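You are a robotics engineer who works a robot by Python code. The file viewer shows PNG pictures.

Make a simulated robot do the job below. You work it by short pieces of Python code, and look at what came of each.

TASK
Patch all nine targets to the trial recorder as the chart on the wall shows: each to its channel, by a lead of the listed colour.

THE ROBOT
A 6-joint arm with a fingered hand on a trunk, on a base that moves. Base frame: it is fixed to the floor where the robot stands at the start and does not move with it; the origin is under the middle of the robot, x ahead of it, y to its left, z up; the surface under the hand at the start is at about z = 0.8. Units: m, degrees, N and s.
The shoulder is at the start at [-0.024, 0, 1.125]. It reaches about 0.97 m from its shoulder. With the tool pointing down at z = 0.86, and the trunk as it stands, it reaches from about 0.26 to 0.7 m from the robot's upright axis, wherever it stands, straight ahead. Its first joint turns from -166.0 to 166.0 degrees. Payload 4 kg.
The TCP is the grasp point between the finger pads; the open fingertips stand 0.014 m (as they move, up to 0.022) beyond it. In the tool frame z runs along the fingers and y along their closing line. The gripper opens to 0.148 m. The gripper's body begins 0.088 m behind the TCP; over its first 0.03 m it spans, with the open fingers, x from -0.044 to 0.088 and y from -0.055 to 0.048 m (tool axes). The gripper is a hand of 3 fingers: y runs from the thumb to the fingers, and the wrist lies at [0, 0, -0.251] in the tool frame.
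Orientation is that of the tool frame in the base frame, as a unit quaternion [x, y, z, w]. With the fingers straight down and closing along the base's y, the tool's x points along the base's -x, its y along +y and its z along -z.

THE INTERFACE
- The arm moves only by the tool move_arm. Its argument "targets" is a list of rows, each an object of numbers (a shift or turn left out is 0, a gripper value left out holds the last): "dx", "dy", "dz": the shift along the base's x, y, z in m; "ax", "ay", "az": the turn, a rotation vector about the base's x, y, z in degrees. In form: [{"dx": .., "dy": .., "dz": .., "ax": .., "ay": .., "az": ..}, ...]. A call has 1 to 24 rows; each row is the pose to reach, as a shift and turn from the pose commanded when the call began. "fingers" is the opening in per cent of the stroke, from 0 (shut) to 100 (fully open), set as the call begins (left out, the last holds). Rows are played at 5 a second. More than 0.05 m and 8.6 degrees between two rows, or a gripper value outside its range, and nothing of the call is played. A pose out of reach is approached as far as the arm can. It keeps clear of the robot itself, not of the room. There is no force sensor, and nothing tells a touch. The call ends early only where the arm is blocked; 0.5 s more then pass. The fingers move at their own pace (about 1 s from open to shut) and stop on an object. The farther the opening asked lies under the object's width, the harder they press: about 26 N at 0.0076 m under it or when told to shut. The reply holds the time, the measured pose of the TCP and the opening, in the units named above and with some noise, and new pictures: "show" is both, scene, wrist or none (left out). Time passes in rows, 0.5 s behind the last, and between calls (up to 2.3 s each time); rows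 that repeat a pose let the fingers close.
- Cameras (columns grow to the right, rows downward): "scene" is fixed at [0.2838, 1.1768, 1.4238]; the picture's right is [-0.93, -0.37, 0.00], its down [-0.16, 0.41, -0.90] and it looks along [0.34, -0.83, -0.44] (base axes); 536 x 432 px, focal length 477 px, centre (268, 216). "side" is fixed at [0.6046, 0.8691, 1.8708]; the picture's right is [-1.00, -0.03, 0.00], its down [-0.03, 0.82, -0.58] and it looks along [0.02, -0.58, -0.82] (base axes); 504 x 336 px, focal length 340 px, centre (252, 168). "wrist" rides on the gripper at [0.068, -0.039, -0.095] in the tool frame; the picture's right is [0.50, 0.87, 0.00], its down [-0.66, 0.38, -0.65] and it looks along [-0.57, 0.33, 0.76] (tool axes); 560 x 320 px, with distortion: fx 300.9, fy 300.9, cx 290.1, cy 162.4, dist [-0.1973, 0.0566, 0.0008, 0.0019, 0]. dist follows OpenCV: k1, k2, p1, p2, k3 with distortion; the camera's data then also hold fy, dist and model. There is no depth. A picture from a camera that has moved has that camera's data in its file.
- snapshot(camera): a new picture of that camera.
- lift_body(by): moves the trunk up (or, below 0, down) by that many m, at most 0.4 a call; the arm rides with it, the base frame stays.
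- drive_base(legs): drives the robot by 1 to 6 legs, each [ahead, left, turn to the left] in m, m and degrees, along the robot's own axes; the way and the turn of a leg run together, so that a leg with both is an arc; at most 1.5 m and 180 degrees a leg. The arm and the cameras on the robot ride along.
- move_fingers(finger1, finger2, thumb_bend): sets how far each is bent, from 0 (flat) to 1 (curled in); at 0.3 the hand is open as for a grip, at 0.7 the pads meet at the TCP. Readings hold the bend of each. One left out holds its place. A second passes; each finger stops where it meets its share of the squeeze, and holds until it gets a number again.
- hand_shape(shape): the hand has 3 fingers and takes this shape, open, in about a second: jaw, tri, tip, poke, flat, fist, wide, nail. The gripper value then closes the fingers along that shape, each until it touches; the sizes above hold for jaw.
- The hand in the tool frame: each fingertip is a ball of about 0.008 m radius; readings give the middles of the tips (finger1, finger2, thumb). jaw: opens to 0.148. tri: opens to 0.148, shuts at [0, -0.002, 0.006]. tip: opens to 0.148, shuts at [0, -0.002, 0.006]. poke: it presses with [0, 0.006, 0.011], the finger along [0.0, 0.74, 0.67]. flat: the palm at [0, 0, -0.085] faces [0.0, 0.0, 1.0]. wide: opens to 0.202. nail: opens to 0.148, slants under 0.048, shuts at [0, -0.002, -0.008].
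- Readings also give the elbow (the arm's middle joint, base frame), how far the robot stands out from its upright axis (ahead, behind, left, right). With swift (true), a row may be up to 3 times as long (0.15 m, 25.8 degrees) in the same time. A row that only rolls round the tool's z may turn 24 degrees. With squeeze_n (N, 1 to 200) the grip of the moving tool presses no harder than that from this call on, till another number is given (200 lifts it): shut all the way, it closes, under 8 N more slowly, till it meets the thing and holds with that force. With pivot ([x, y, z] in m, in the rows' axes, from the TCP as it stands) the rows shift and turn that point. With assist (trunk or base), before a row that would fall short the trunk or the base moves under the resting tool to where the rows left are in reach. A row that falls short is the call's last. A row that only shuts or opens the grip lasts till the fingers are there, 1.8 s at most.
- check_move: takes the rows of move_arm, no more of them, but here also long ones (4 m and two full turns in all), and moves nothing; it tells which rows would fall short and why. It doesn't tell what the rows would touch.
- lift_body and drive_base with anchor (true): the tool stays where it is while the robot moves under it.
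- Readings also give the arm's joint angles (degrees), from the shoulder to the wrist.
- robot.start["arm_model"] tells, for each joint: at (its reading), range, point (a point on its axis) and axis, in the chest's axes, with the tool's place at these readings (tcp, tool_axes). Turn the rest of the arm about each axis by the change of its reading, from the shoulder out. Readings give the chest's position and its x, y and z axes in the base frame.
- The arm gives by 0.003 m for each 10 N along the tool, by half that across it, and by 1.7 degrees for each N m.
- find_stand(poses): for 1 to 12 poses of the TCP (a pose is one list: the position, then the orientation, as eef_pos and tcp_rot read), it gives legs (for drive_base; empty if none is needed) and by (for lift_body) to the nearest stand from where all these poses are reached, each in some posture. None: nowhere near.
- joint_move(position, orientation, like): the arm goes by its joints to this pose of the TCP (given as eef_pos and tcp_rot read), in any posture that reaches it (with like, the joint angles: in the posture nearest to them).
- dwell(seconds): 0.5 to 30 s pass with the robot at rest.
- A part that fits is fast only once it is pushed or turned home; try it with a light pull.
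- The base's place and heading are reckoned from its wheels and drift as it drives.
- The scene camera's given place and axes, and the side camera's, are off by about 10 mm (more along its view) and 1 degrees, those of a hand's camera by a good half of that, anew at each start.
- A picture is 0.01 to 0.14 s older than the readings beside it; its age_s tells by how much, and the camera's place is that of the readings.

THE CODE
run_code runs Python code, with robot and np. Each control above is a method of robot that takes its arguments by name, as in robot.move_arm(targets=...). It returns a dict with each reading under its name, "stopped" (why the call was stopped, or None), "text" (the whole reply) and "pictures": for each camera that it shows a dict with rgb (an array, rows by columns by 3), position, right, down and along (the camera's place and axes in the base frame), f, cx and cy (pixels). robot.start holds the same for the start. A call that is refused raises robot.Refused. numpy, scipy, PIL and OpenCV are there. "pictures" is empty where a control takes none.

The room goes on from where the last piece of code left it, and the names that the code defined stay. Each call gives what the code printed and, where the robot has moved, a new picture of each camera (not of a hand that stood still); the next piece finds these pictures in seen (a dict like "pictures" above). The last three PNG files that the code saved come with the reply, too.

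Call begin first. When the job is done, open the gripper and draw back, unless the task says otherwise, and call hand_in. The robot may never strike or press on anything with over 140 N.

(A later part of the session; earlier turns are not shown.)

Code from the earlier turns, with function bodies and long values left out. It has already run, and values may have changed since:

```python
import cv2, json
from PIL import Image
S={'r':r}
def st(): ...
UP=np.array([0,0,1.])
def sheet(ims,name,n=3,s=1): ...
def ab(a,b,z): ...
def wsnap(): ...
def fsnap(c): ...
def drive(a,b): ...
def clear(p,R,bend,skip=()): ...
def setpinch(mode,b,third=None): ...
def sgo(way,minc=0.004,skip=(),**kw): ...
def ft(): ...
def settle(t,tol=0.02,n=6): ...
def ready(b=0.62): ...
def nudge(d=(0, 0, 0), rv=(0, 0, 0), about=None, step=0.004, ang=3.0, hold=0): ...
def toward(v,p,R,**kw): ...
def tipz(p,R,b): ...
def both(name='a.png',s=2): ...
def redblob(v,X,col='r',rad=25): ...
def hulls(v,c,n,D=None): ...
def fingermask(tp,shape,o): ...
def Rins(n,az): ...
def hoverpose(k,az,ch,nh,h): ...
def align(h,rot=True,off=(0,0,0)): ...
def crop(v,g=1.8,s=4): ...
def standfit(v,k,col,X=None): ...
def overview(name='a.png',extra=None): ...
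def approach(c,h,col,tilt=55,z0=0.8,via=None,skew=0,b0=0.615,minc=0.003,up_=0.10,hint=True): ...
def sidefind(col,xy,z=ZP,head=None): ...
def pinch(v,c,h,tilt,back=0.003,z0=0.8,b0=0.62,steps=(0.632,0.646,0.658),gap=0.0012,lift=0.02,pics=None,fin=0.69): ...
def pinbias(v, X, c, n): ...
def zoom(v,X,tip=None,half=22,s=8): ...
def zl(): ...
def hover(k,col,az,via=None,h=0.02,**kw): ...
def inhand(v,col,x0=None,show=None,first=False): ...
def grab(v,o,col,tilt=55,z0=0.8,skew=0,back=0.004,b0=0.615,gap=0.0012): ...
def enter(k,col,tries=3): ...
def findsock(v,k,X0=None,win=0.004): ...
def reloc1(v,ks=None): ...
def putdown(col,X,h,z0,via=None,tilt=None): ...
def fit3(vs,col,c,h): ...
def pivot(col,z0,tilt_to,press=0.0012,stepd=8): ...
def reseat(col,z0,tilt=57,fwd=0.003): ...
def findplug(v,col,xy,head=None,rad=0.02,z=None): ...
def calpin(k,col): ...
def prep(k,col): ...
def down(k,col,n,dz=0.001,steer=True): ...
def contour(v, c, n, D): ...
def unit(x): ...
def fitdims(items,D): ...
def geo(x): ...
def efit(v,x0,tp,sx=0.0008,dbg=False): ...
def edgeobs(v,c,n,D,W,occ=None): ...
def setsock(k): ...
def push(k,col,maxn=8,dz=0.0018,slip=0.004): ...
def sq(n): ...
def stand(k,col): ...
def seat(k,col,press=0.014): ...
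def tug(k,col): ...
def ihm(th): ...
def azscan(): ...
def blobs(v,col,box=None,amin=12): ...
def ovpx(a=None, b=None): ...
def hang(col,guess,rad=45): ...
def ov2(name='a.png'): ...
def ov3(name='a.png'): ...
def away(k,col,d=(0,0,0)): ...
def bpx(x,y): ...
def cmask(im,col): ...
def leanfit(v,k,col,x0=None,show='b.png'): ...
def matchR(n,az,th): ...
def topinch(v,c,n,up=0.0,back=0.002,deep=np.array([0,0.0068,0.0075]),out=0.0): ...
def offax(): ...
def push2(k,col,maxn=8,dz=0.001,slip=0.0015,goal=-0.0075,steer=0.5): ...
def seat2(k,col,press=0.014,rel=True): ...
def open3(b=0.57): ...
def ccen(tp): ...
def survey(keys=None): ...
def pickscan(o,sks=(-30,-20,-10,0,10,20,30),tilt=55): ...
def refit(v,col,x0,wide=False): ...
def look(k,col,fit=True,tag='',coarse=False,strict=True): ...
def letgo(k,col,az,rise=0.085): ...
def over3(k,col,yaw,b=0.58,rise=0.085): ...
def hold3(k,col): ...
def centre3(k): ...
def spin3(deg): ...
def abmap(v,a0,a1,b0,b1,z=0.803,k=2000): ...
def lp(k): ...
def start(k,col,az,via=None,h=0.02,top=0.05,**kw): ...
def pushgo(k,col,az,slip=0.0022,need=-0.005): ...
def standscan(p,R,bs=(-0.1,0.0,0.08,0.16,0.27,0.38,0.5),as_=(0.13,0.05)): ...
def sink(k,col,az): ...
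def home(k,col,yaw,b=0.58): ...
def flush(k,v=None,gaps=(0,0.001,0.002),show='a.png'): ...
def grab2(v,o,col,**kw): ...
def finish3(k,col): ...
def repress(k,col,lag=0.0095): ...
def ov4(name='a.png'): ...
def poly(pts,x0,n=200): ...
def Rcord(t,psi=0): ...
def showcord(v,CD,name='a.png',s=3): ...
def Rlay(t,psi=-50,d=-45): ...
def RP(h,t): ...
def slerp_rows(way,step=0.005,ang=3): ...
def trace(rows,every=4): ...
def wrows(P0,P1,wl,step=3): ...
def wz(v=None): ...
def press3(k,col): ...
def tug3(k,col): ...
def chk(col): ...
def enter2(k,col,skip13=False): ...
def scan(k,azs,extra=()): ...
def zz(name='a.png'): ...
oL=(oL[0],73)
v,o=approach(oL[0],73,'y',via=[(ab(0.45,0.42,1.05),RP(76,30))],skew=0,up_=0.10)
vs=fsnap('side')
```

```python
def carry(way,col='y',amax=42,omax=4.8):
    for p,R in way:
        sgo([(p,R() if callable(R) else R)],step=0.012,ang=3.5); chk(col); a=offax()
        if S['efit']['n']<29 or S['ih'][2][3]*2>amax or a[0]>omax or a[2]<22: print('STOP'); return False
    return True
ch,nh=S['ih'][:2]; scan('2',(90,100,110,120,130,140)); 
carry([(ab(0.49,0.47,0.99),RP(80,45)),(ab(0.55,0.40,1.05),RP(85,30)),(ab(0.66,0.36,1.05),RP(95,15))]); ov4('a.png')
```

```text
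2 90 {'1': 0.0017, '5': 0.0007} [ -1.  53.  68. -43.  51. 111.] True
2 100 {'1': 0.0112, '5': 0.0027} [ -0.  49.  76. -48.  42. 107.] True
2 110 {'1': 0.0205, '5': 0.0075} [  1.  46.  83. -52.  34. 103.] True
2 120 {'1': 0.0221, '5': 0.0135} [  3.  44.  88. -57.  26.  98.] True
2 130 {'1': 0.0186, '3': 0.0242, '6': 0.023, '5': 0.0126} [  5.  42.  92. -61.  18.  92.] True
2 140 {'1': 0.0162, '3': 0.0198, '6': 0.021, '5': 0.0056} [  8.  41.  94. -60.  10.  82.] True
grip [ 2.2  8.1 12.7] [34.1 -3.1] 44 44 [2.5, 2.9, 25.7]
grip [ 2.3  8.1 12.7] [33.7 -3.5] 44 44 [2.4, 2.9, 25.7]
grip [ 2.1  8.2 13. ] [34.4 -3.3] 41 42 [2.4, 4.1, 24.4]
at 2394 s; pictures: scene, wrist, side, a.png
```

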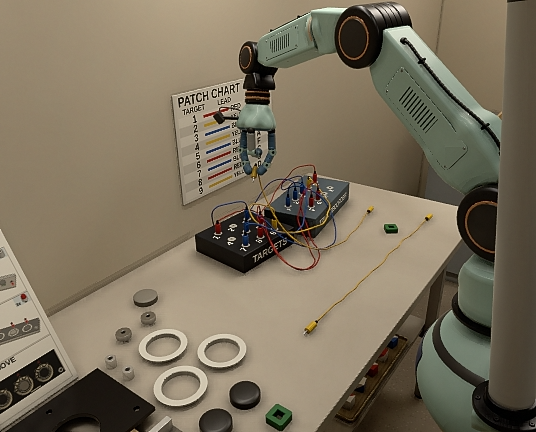

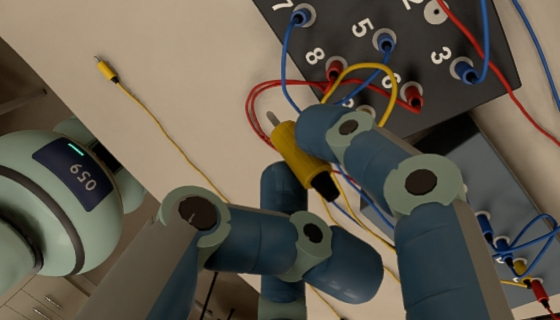

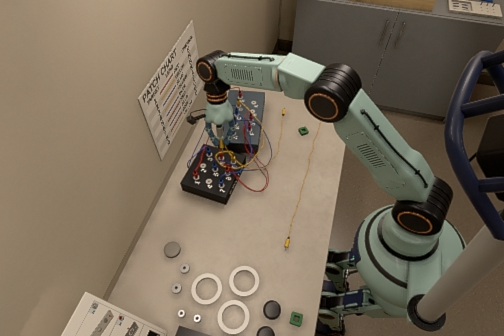

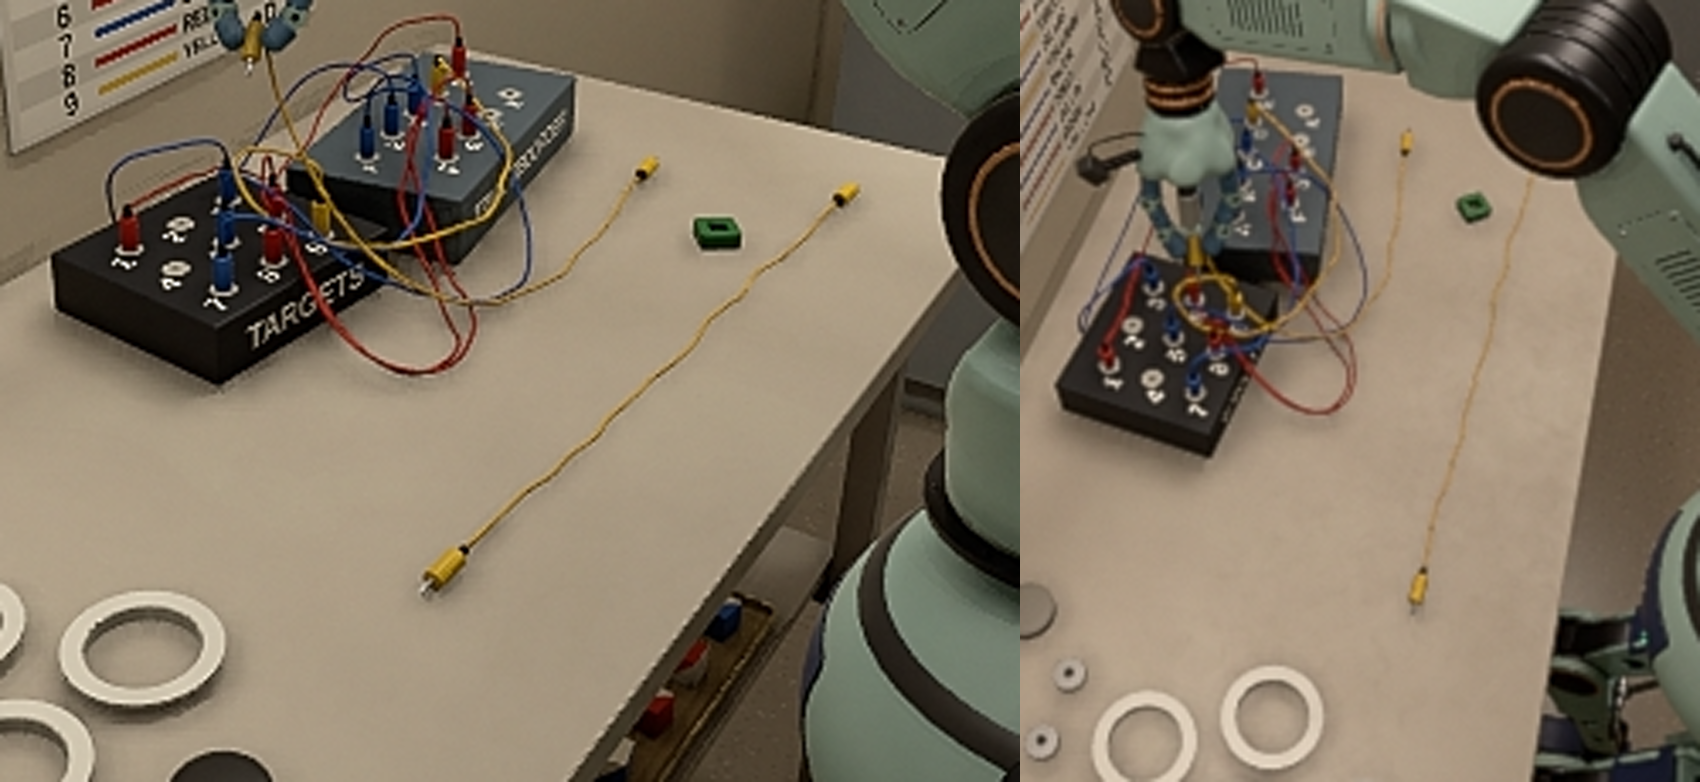

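```python
p,R=hoverpose('2',122,*S['ih'][:2],0.09)
carry([(ab(0.73,0.35,1.03),RP(110,-10)),(p,R)]); st(); ov3('a.png')
```

```text
grip [ 1.9  8.2 13.3] [36.4 -2.5] 36 38 [2.7, 4.3, 24.4]
grip [ 1.9  8.6 13.3] [37.3 -2.6] 42 42 [3.1, 4.1, 24.4]
pos [0.8089, 0.1446, 0.9749] q [3.1, 34.3, 0.0, 88.5, -45.6, 30.2, 82.3] w 0.0392 [0.64, 0.66, 1.0] [[0.0134, 0.0087, 0.0089], [-0.011, 0.0085, 0.0074], [-0.0005, 0.0289, -0.039]] base [0.2212, 0.4353, -15.1] t 2401.0
at 2401 s; pictures: scene, wrist, side, a.png
```

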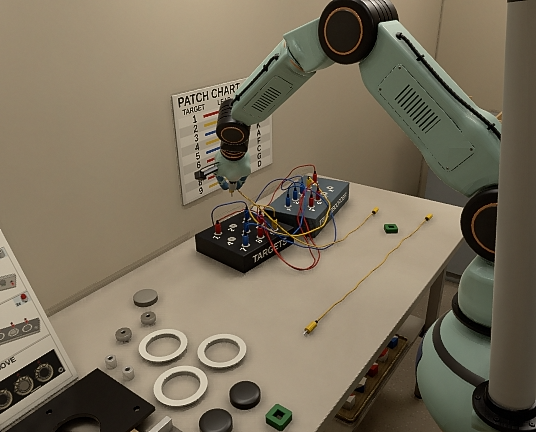

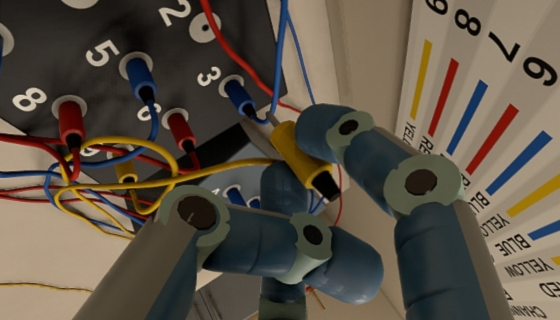

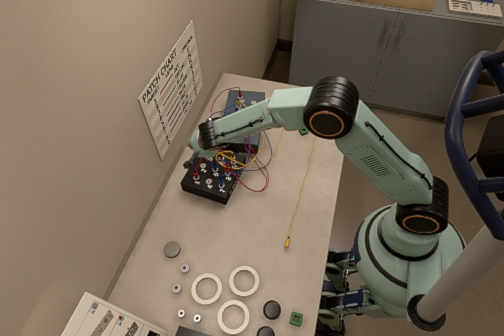

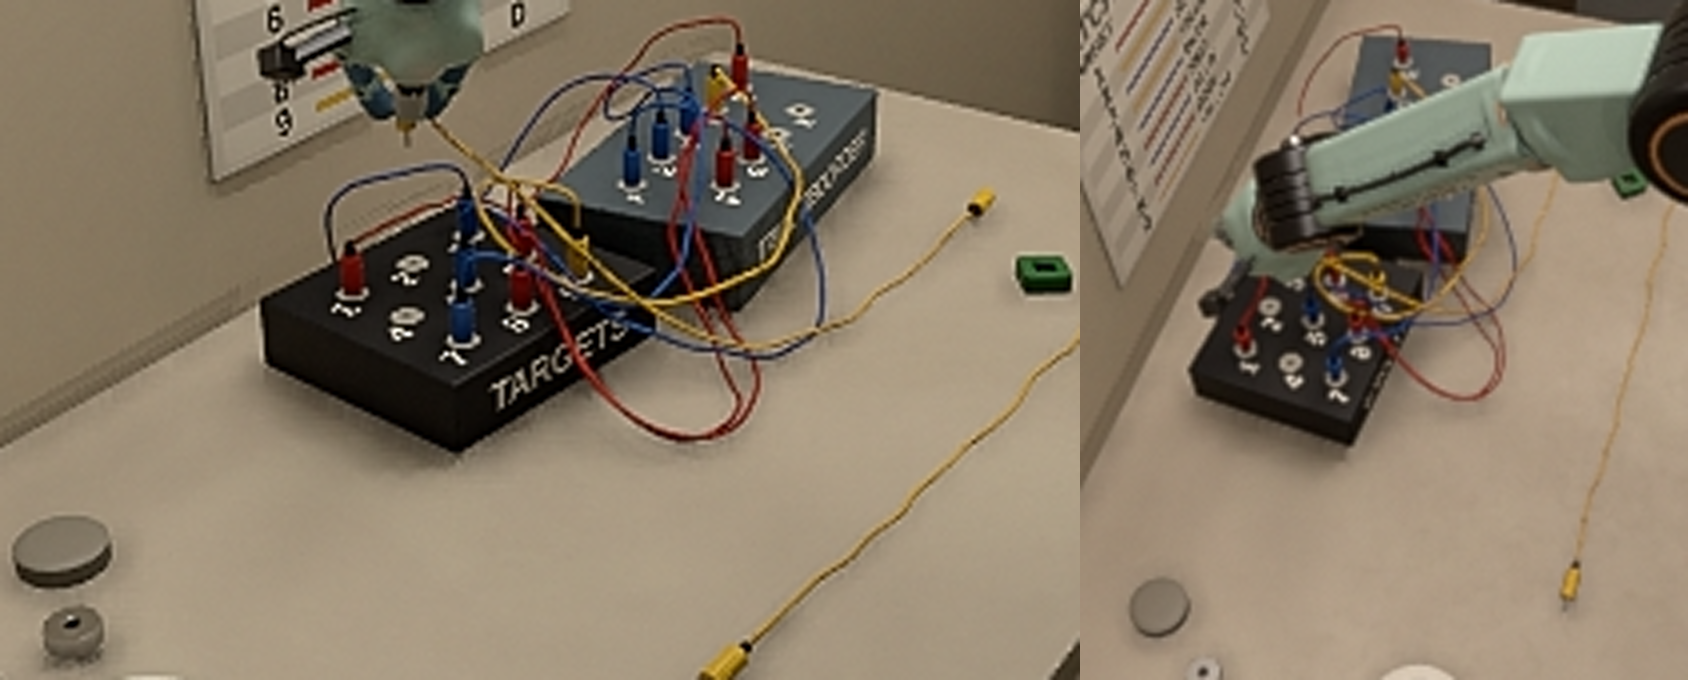

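```python
reloc1(wsnap()); p,R=hoverpose('2',122,*S['ih'][:2],0.035); carry([(p,R)])
Image.fromarray(cv2.resize(wsnap()['rgb'],None,fx=2.2,fy=2.2,interpolation=cv2.INTER_CUBIC)).save('b.png')
```

```text
reloc 1 [-1.1  3.9  0. ]
grip [ 1.6  8.7 13.7] [38.6 -2.9] 40 41 [3.5, 4.2, 24.4]
at 2405 s; pictures: scene, wrist, side, b.png
```

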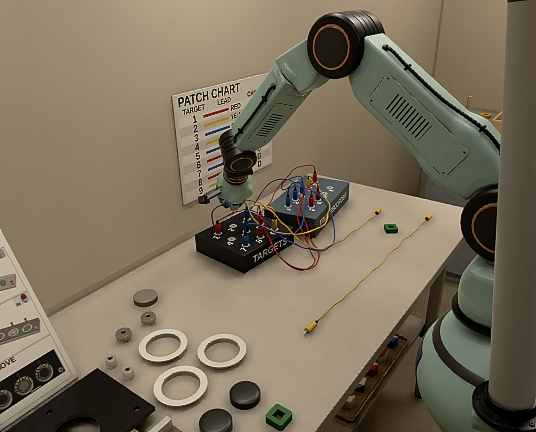

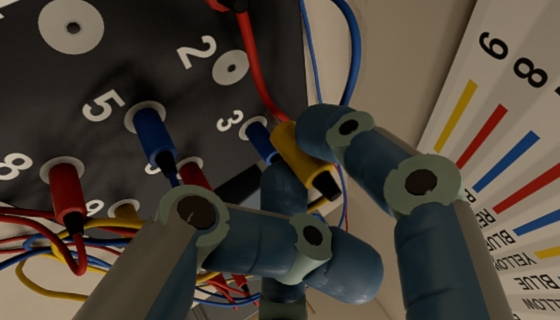

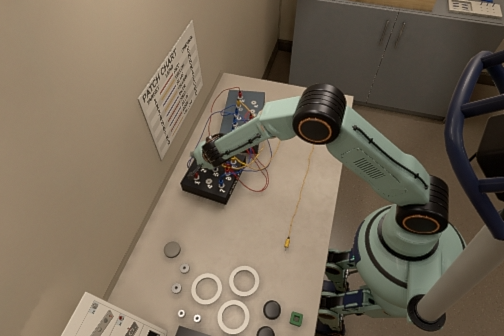

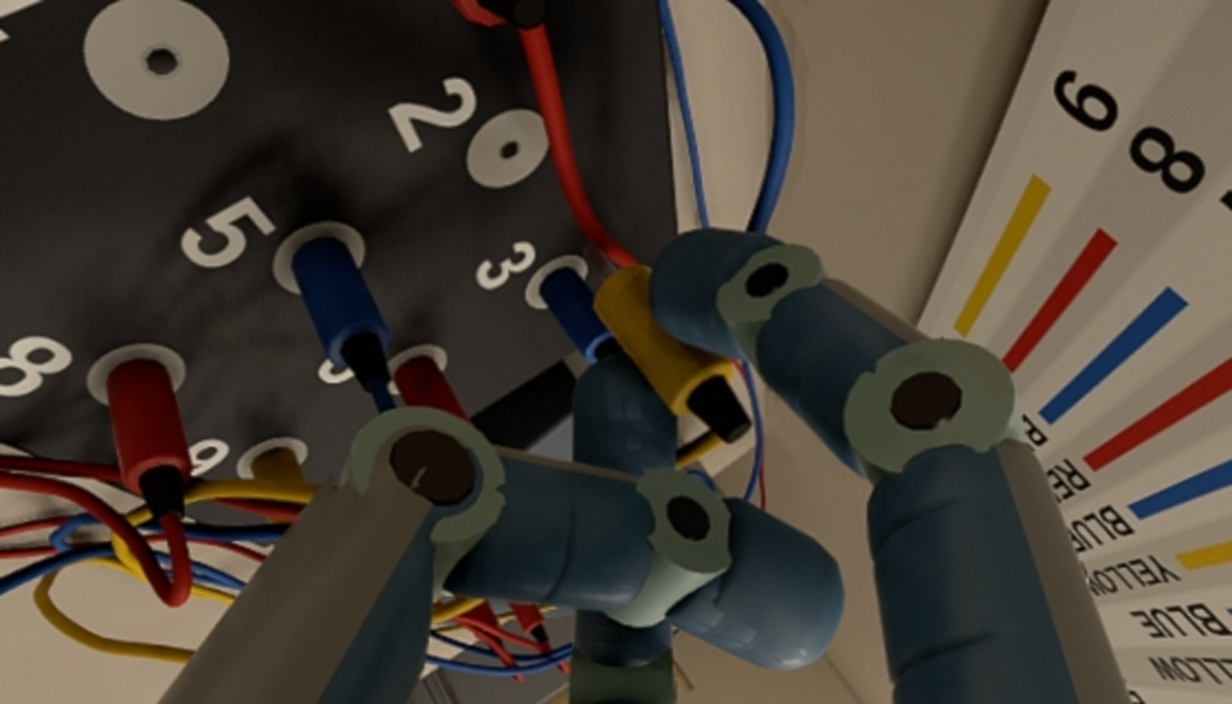

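```python
start('2','y',122,h=0.02,top=0)
```

```text
insert clearance {'tbox': 0.0155, '1': 0.0155, '5': 0.0108, '7': 0.0231}
pos [0.8096, 0.1434, 0.9056] q [2.3, 40.9, 0.0, 91.9, -72.3, 25.1, 109.1] w 0.0392 [0.64, 0.66, 1.0] [[0.0134, 0.0087, 0.0089], [-0.011, 0.0085, 0.0074], [-0.0005, 0.0289, -0.039]] base [0.2212, 0.4353, -15.1] t 2406.6
reloc 2 [ 0.2 -1.   0. ]
hover far 1.8 side 0.7 h 18.3 | tilt [0.5 0. ] ih [ 2.1  8.3 13.2] [38.6 -2.4] 41 / 42 disc 72
(np.float64(2.9), np.float64(4.1), np.float64(24.4))
at 2407 s; pictures: scene, wrist, side, b.png
```

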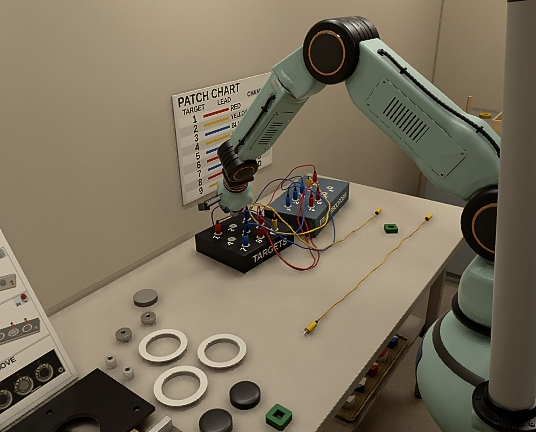

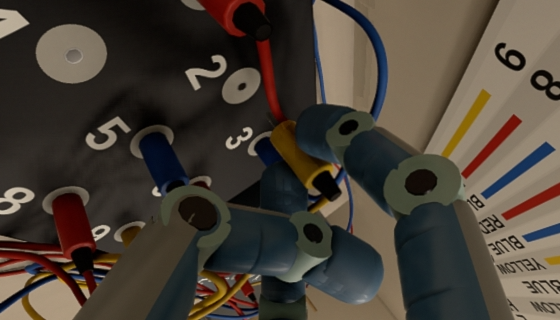

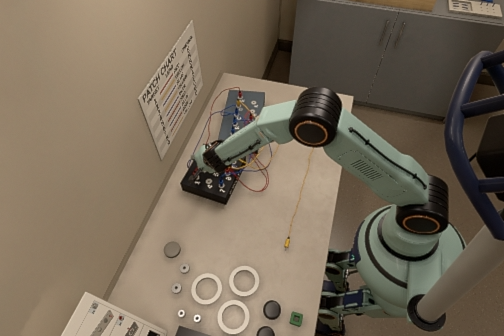

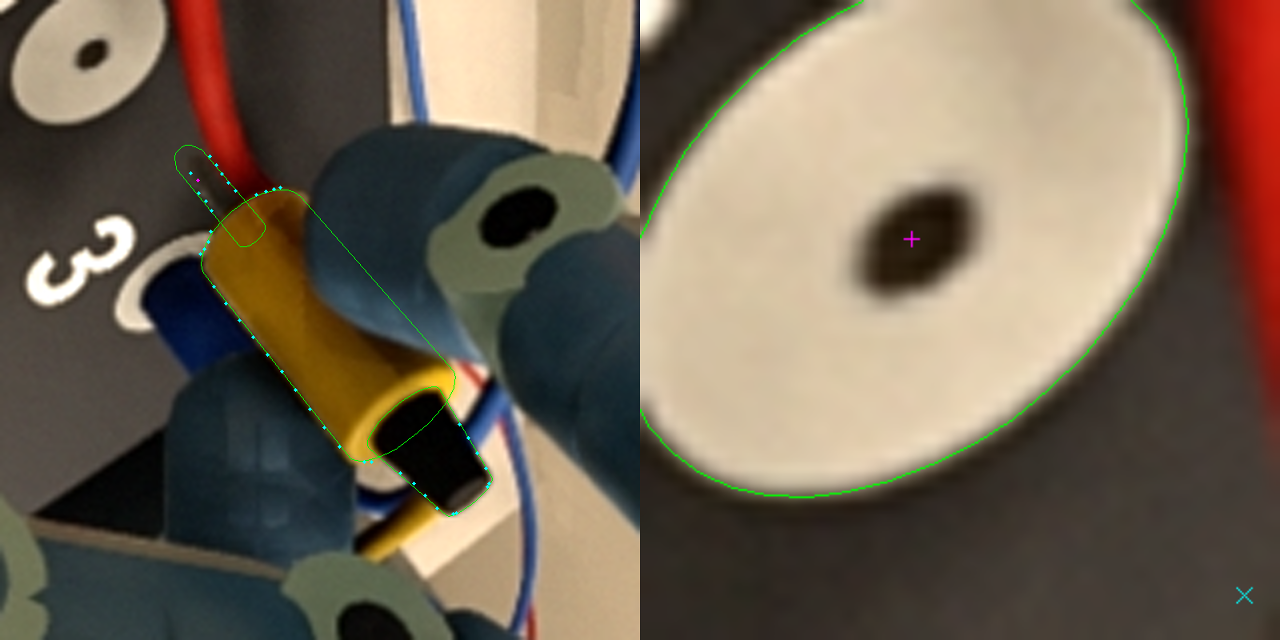

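```python
enter2('2','y')
```

```text
13mm far -6.2 side -0.0 h 15.3 | tilt [2.  8.9] ih [ 2.8  8.5 11.8] [45.7  3.2] 38 / 41 disc 68
8mm far 0.5 side 0.2 h 7.4 | tilt [0.3 0.8] ih [ 2.2  8.9 12.4] [46.3  3.8] 36 / 40 disc 72
3mm far 1.0 side -0.2 h 4.2 | tilt [-0.  -3.1] ih [ 2.3  8.8 12.2] [43.1  1.7] 37 / 42 disc 69
down far 8.6 side -0.5 h 2.3 | tilt [ -1.6 -14.9] ih [ 1.6  8.7 13.8] [33.2 -5.4] 39 / 41 disc 70
down far 2.6 side -0.2 h 2.3 | tilt [ -0.9 -17.9] ih [ 2.6  8.4 12.5] [30.3 -6.3] 38 / 41 disc 65
down far -0.5 side 0.5 h 1.2 | tilt [ -1.2 -16.3] ih [ 2.4  8.3 12.7] [31.9 -5.7] 40 / 42 disc 68
down far -0.8 side -0.4 h 0.6 | tilt [ -1.  -15.8] ih [ 2.6  8.2 12.5] [32.1 -5.4] 41 / 42 disc 63
down far 0.2 side -0.3 h -1.1 | tilt [ -0.6 -14.5] ih [ 2.4  8.4 12.8] [33.2 -4.4] 40 / 42 disc 59
down far 0.0 side -0.2 h -1.7 | tilt [ -0.4 -14.2] ih [ 2.   8.8 13.2] [33.4 -4. ] 41 / 42 disc 59
(np.float64(2.9), np.float64(4.0), np.float64(24.4))
at 2415 s; pictures: scene, wrist, side, a.png
```

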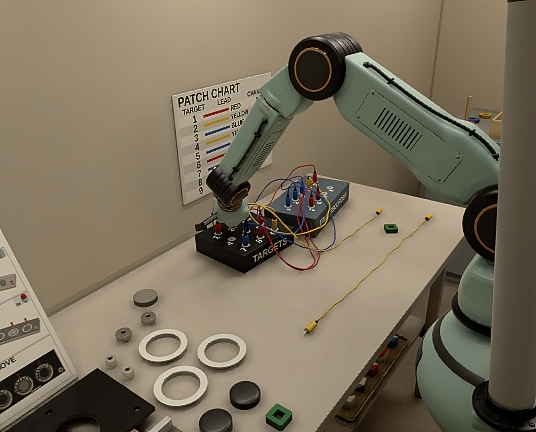

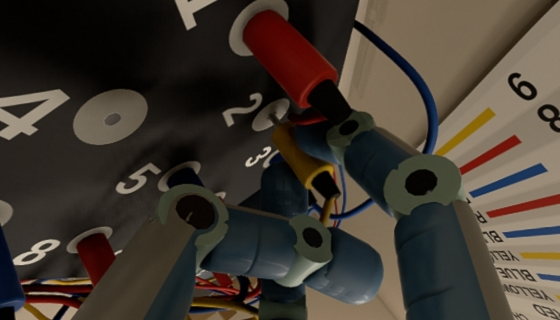

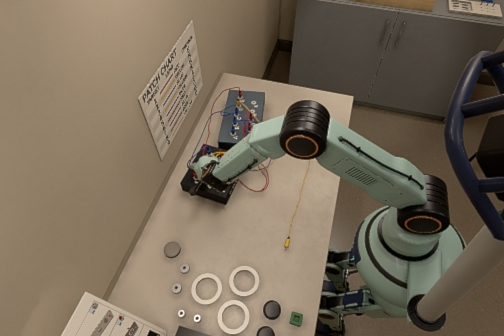

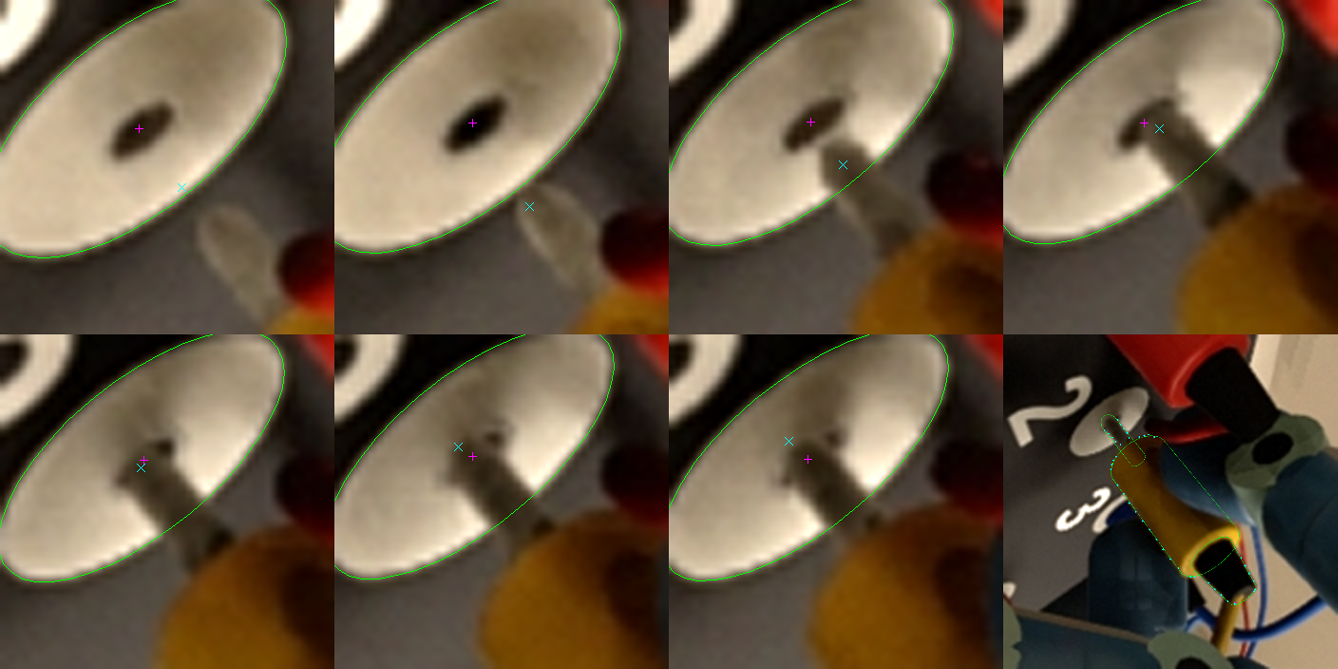

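```python
v=wsnap(); p,R=v['tool']; print(clear(p,R,S['r']['bend']), np.degrees(np.arccos(-R[2,2])))
im=v['rgb'][80:230,230:380].astype(np.float32); im=np.clip(255*(im/200)**0.7,0,255).astype(np.uint8)
ih=refit(v,'y',S['ih'][2],wide=True); print(ih[0],ih[2][3:]*2,S['efit'])
sheet([cv2.resize(im,(800,800),interpolation=cv2.INTER_CUBIC),S['dbg']],'b.png',2,1.0)
```

```text
{'tbox': 0.023, '1': 0.0059, '5': 0.0068, '7': 0.0197} 45.924823284557334
[0.0019 0.0089 0.0134] [33.8128 -3.6833] {'sd': np.float64(0.0003332187498217679), 'n': 41, 'tot': 42}
at 2415 s; pictures: b.png
```

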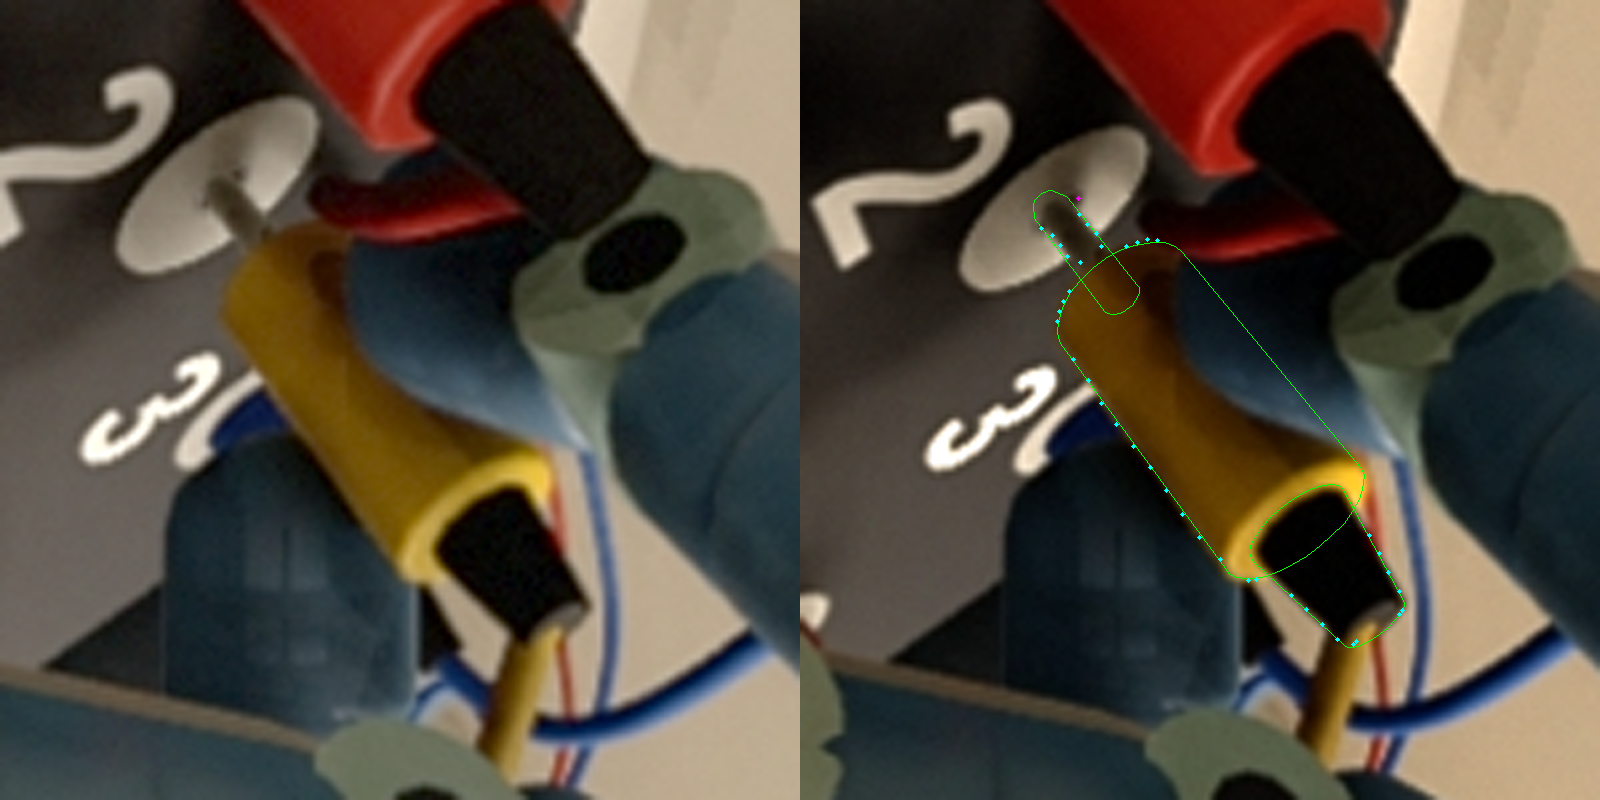

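```python
nudge(UP*0.006,step=0.002); look('2','y',tag='back',strict=False); ims=[zl()]
align(0.007); look('2','y',tag='7mm',strict=False); ims.append(zl())
p,R=S['L']['v']['tool']; print(clear(p,R,S['r']['bend']), np.degrees(np.arccos(-R[2,2])),offax())
sheet(ims+[cv2.resize(S['dbg'],(352,352))],'a.png',3,1.4)
```

```text
back far 0.3 side -0.6 h 3.7 | tilt [ -1.3 -16.4] ih [ 2.2  8.4 13. ] [31.7 -5.9] 39 / 40 disc 68
7mm far -1.6 side 0.7 h 7.3 | tilt [0.4 4.1] ih [ 2.2  8.4 13. ] [35.3 -3.7] 40 / 42 disc 68
{'5': 0.0197} 32.467331410253976 (np.float64(2.7), np.float64(4.0), np.float64(24.4))
at 2417 s; pictures: scene, wrist, side, a.png
```

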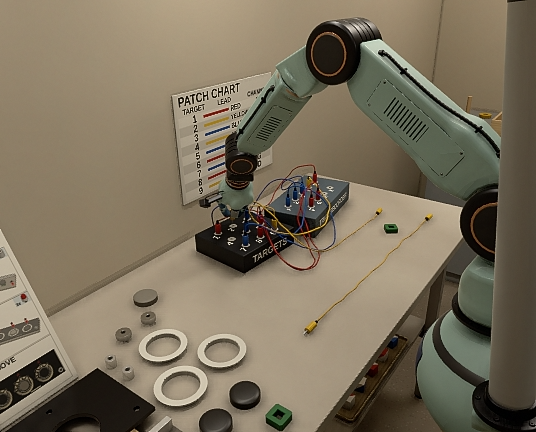

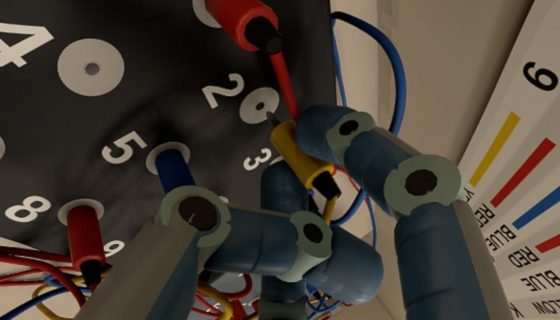

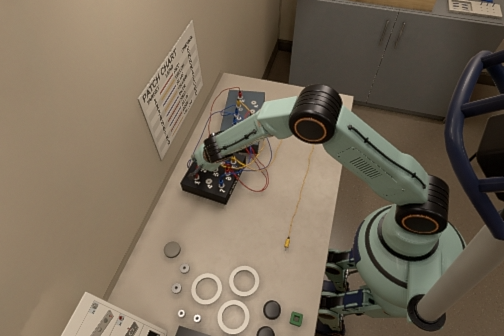

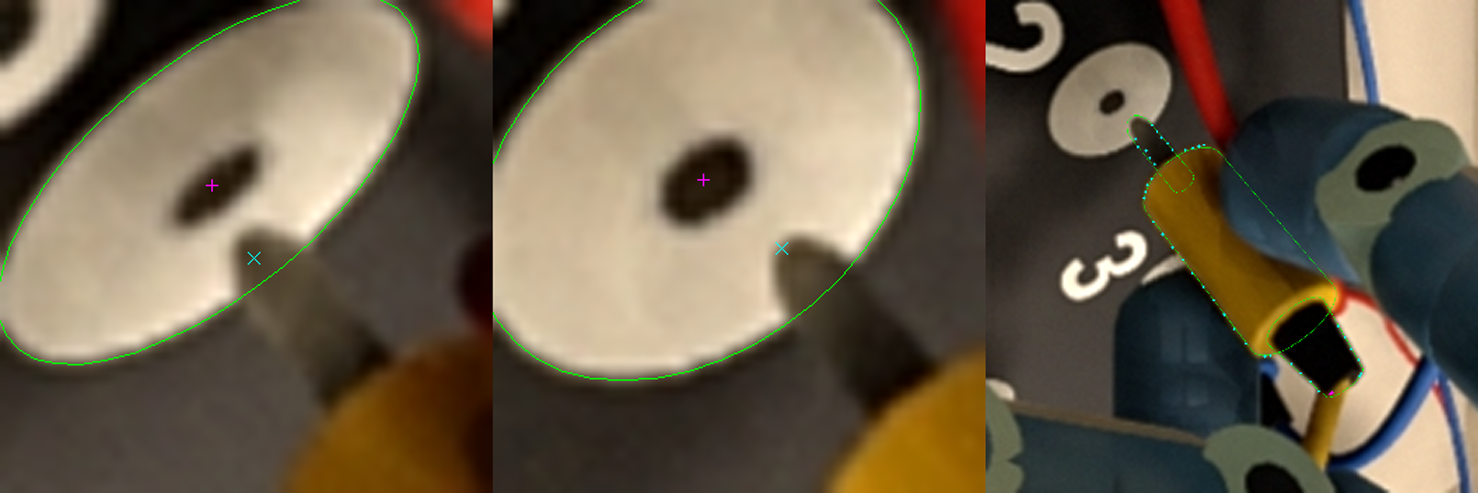

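```python
align(0.005); look('2','y',tag='5mm',strict=False); ims=[zl()]
align(0.003,False); look('2','y',tag='3mm'); ims.append(zl())
for i in range(4):
    ims+=down('2','y',1)
    if S['L']['h']<-0.0014: break
sheet(ims+[cv2.resize(S['dbg'],(352,352))],'a.png',4,1.1); print(offax())
```

```text
5mm far -0.1 side 0.8 h 5.7 | tilt [-0.1 -0.8] ih [ 2.3  8.4 12.9] [34.7 -4.1] 39 / 41 disc 69
3mm far 0.4 side -0.5 h 2.6 | tilt [-0.2 -0.5] ih [ 2.2  8.5 13. ] [35.1 -4. ] 39 / 41 disc 68
down far 0.3 side -0.7 h 1.8 | tilt [-0.2 -0.6] ih [ 2.2  8.5 13. ] [35.1 -4. ] 39 / 41 disc 67
down far 0.2 side 0.1 h 0.4 | tilt [-0.1 -0.4] ih [ 2.1  8.5 13.1] [35.2 -3.8] 40 / 42 disc 69
down far -0.4 side 0.2 h -0.3 | tilt [-0.1 -0.1] ih [ 2.2  8.5 13.1] [35.3 -3.6] 40 / 42 disc 68
down far -0.8 side 0.3 h -1.6 | tilt [0.1 2. ] ih [ 1.8  8.8 13.4] [37.1 -2.4] 41 / 42 disc 67
(np.float64(3.4), np.float64(4.1), np.float64(24.4))
at 2420 s; pictures: scene, wrist, side, a.png
```

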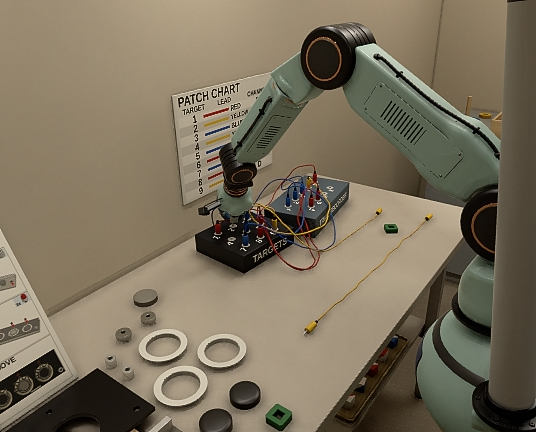

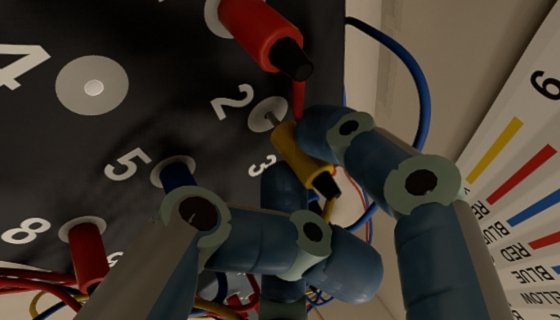

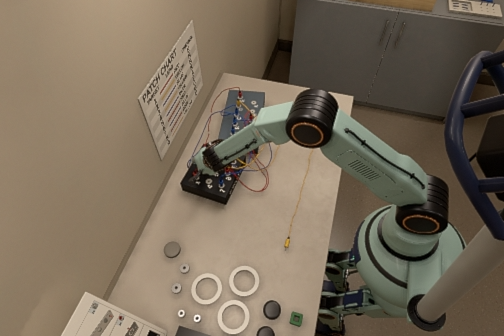

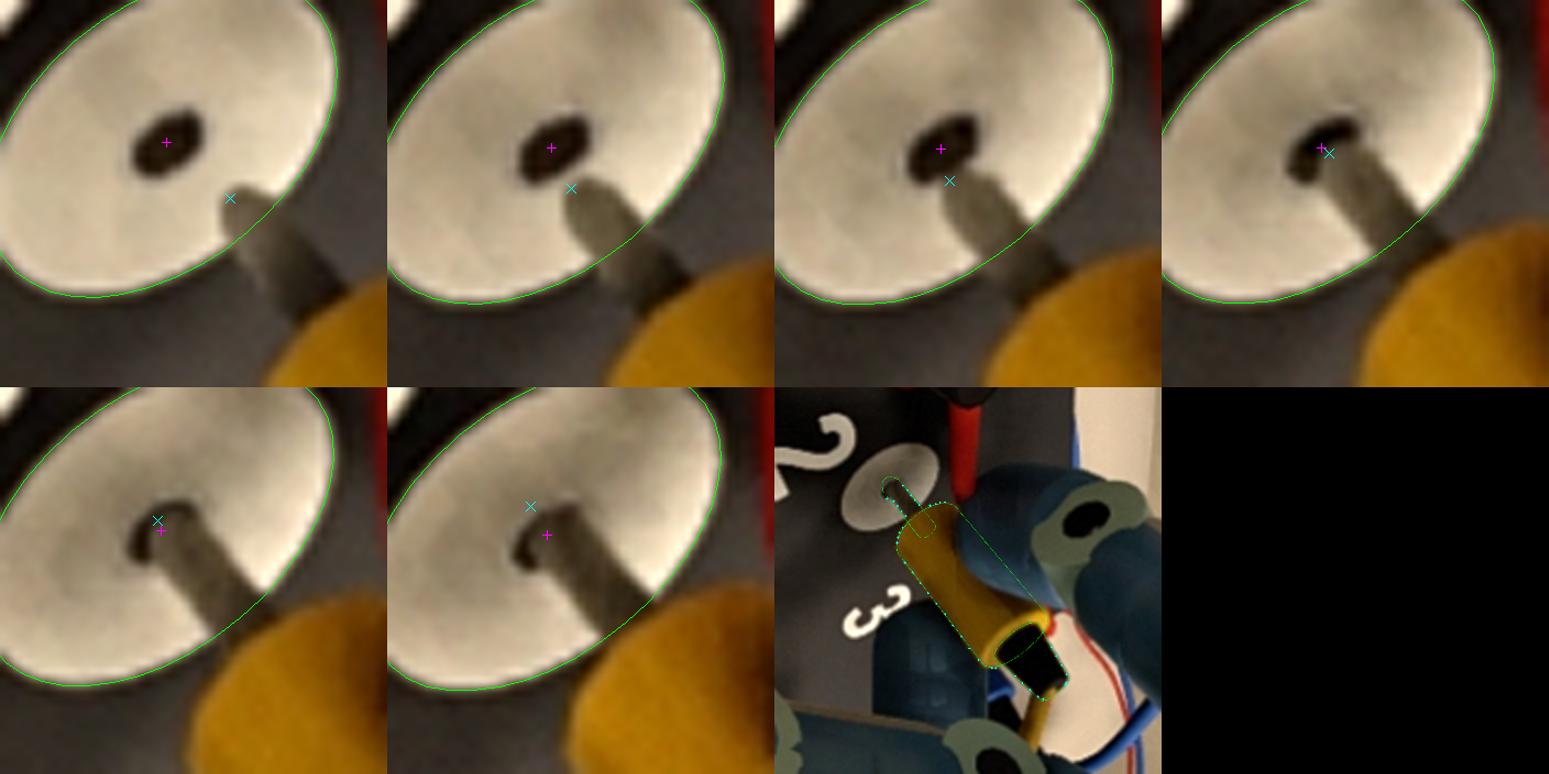

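```python
nudge(np.cross(UP,S['L']['e'])*-0.0005,step=0.002); look('2','y',tag='side'); ims=[zl()]
ims+=down('2','y',2)
sheet(ims+[cv2.resize(S['dbg'],(352,352))],'a.png',4,1.1); print(offax())
```

```text
side far -0.3 side -0.6 h -1.0 | tilt [-0.  -0.1] ih [ 2.3  8.5 13. ] [35.3 -3.6] 40 / 42 disc 68
down far -0.3 side -0.2 h -2.7 | tilt [0.9 2.4] ih [ 1.9  8.9 13.4] [37.1 -1.5] 38 / 42 disc 65
down far -0.1 side -0.1 h -3.4 | tilt [0.4 0.1] ih [ 2.5  8.9 12.7] [35.4 -3.2] 37 / 42 disc 60
(np.float64(2.9), np.float64(3.4), np.float64(24.4))
at 2422 s; pictures: scene, wrist, side, a.png
```

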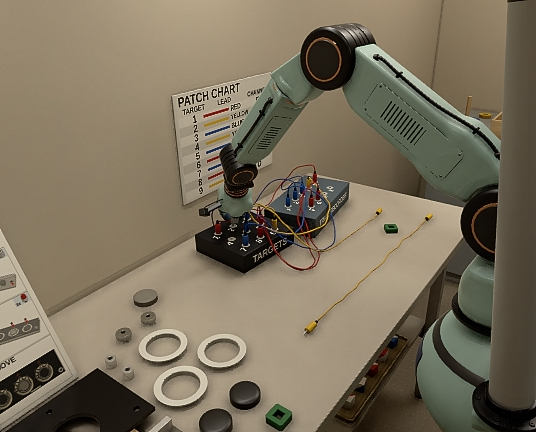

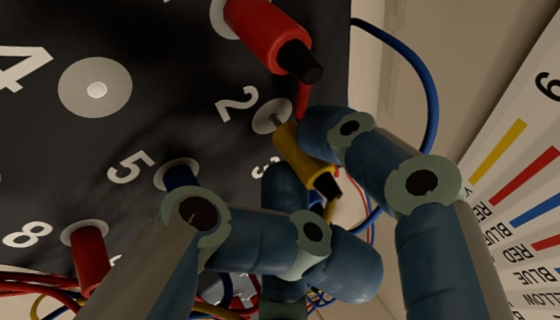

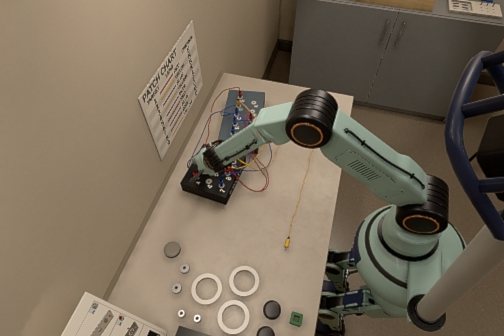

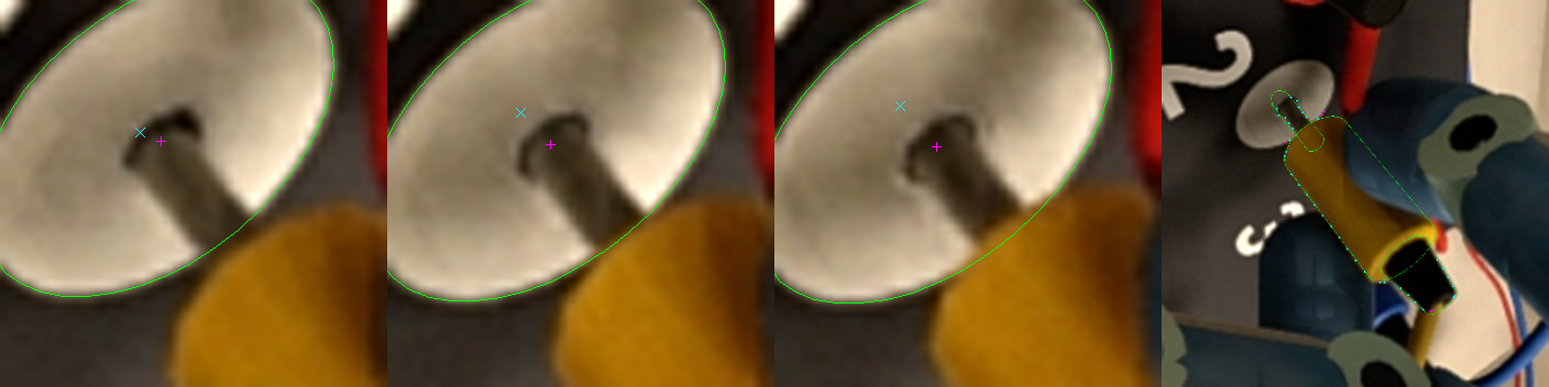

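```python
ims=push2('2','y',goal=-0.0065,slip=0.0022); sheet(ims+[cv2.resize(S['dbg'],(352,352))],'d.png',4,1.0)
```

```text
push far -0.7 side -0.2 h -4.5 | tilt [0.4 2.7] ih [ 2.1  9.6 13.2] [37.6 -1.9] 35 / 41 disc 57
    hand down 1.1 of 1.0; off/along/sep 3.9 3.3 24.4
push far -0.8 side -0.1 h -4.2 | tilt [-0.6  0.9] ih [ 2.   9.8 13.2] [36.6 -3.7] 35 / 40 disc 55
    hand down 0.9 of 2.0; off/along/sep 3.4 2.9 25.5
push far -0.8 side -0.2 h -4.9 | tilt [-0.7  1.1] ih [ 2.2 10.  13. ] [36.8 -3.6] 35 / 41 disc 56
    hand down 2.5 of 3.0; off/along/sep 3.1 2.8 26.5
push far -0.3 side -0.0 h -5.0 | tilt [-0.7 -1.2] ih [ 2.6 10.  12.5] [34.8 -4.6] 36 / 41 disc 55
    hand down 2.9 of 4.0; off/along/sep 3.0 3.0 25.0
push far 1.5 side -0.0 h -4.8 | tilt [-1.5 -3.8] ih [ 2.6 10.4 12.4] [32.8 -6.7] 39 / 41 disc 51
    hand down 2.2 of 5.0; off/along/sep 3.2 2.8 25.0
push far 0.5 side -0.3 h -7.8 | tilt [-0.9 -0.4] ih [ 2.1 10.4 13.2] [35.6 -4.5] 34 / 37 disc 33
    hand down 4.3 of 6.0; off/along/sep 3.8 3.4 25.0
at 2425 s; pictures: scene, wrist, side, d.png
```

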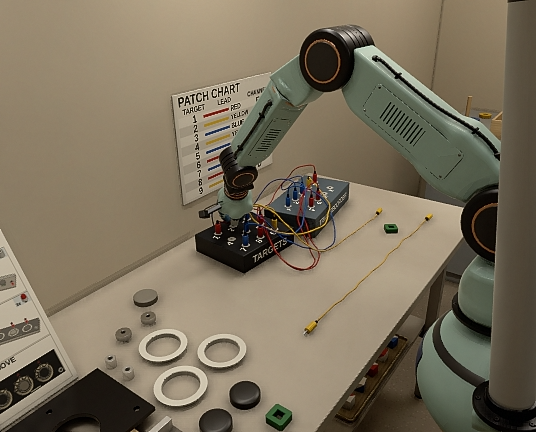

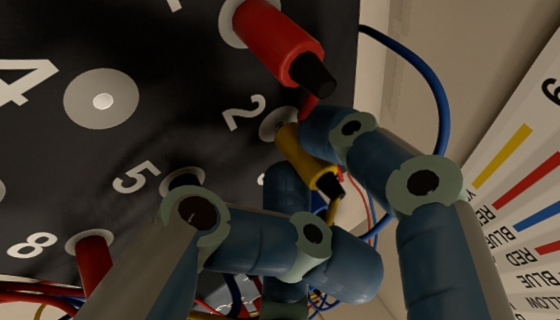

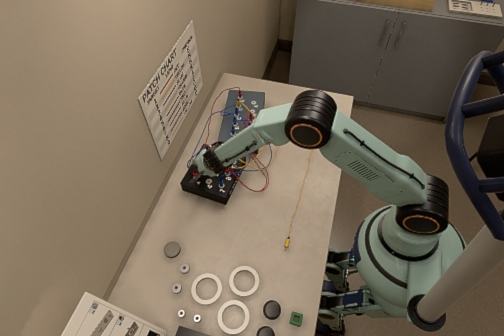

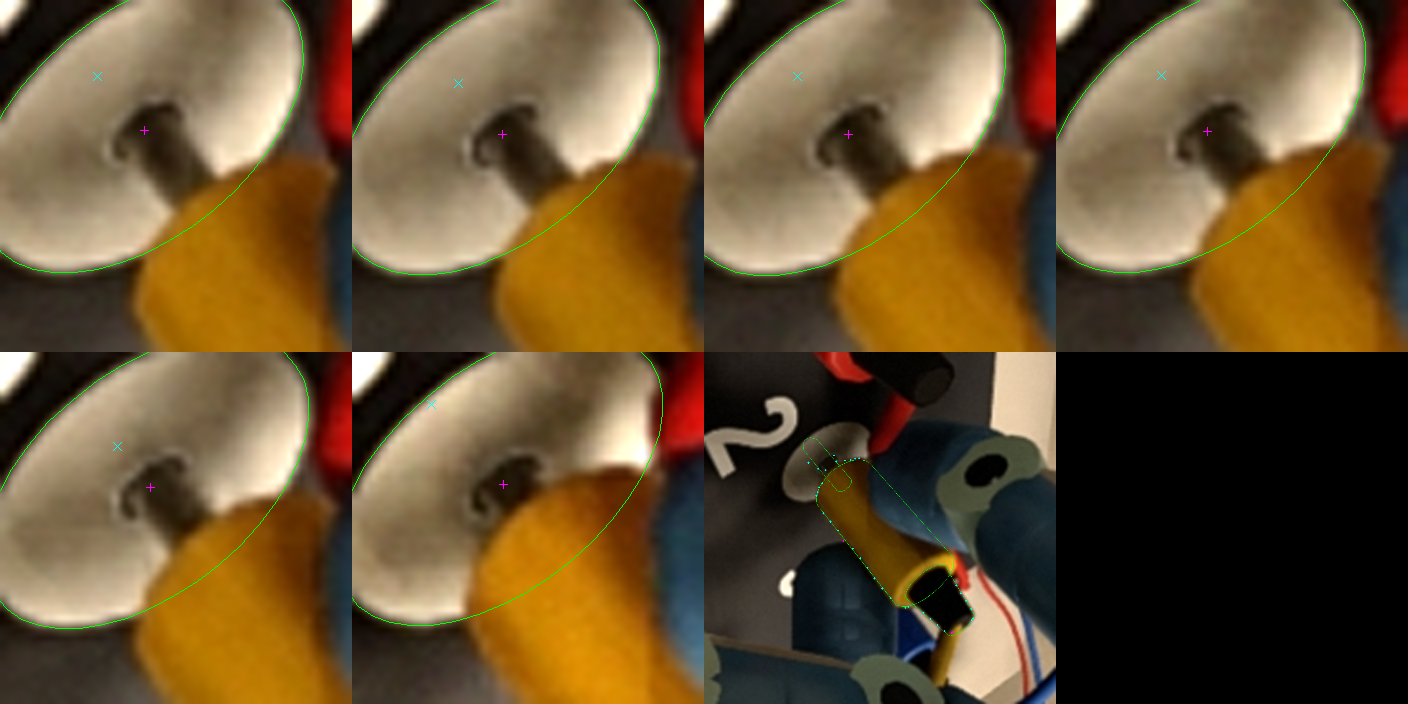

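```python
letgo('2','y',122); st()
```

```text
lean 7.7 toward az -126 depth 7.8
pos [0.8104, 0.1336, 0.9859] q [11.9, 52.3, 0.0, 43.5, 1.6, 76.7, 30.5] w 0.0364 [0.62, 0.62, 1.0] [[0.0203, 0.0116, 0.0058], [-0.0197, 0.0116, 0.0063], [-0.0005, 0.0289, -0.0386]] base [0.2212, 0.4353, -15.1] t 2432.0
at 2432 s; pictures: scene, wrist, side, a.png, b.png, c.png
```

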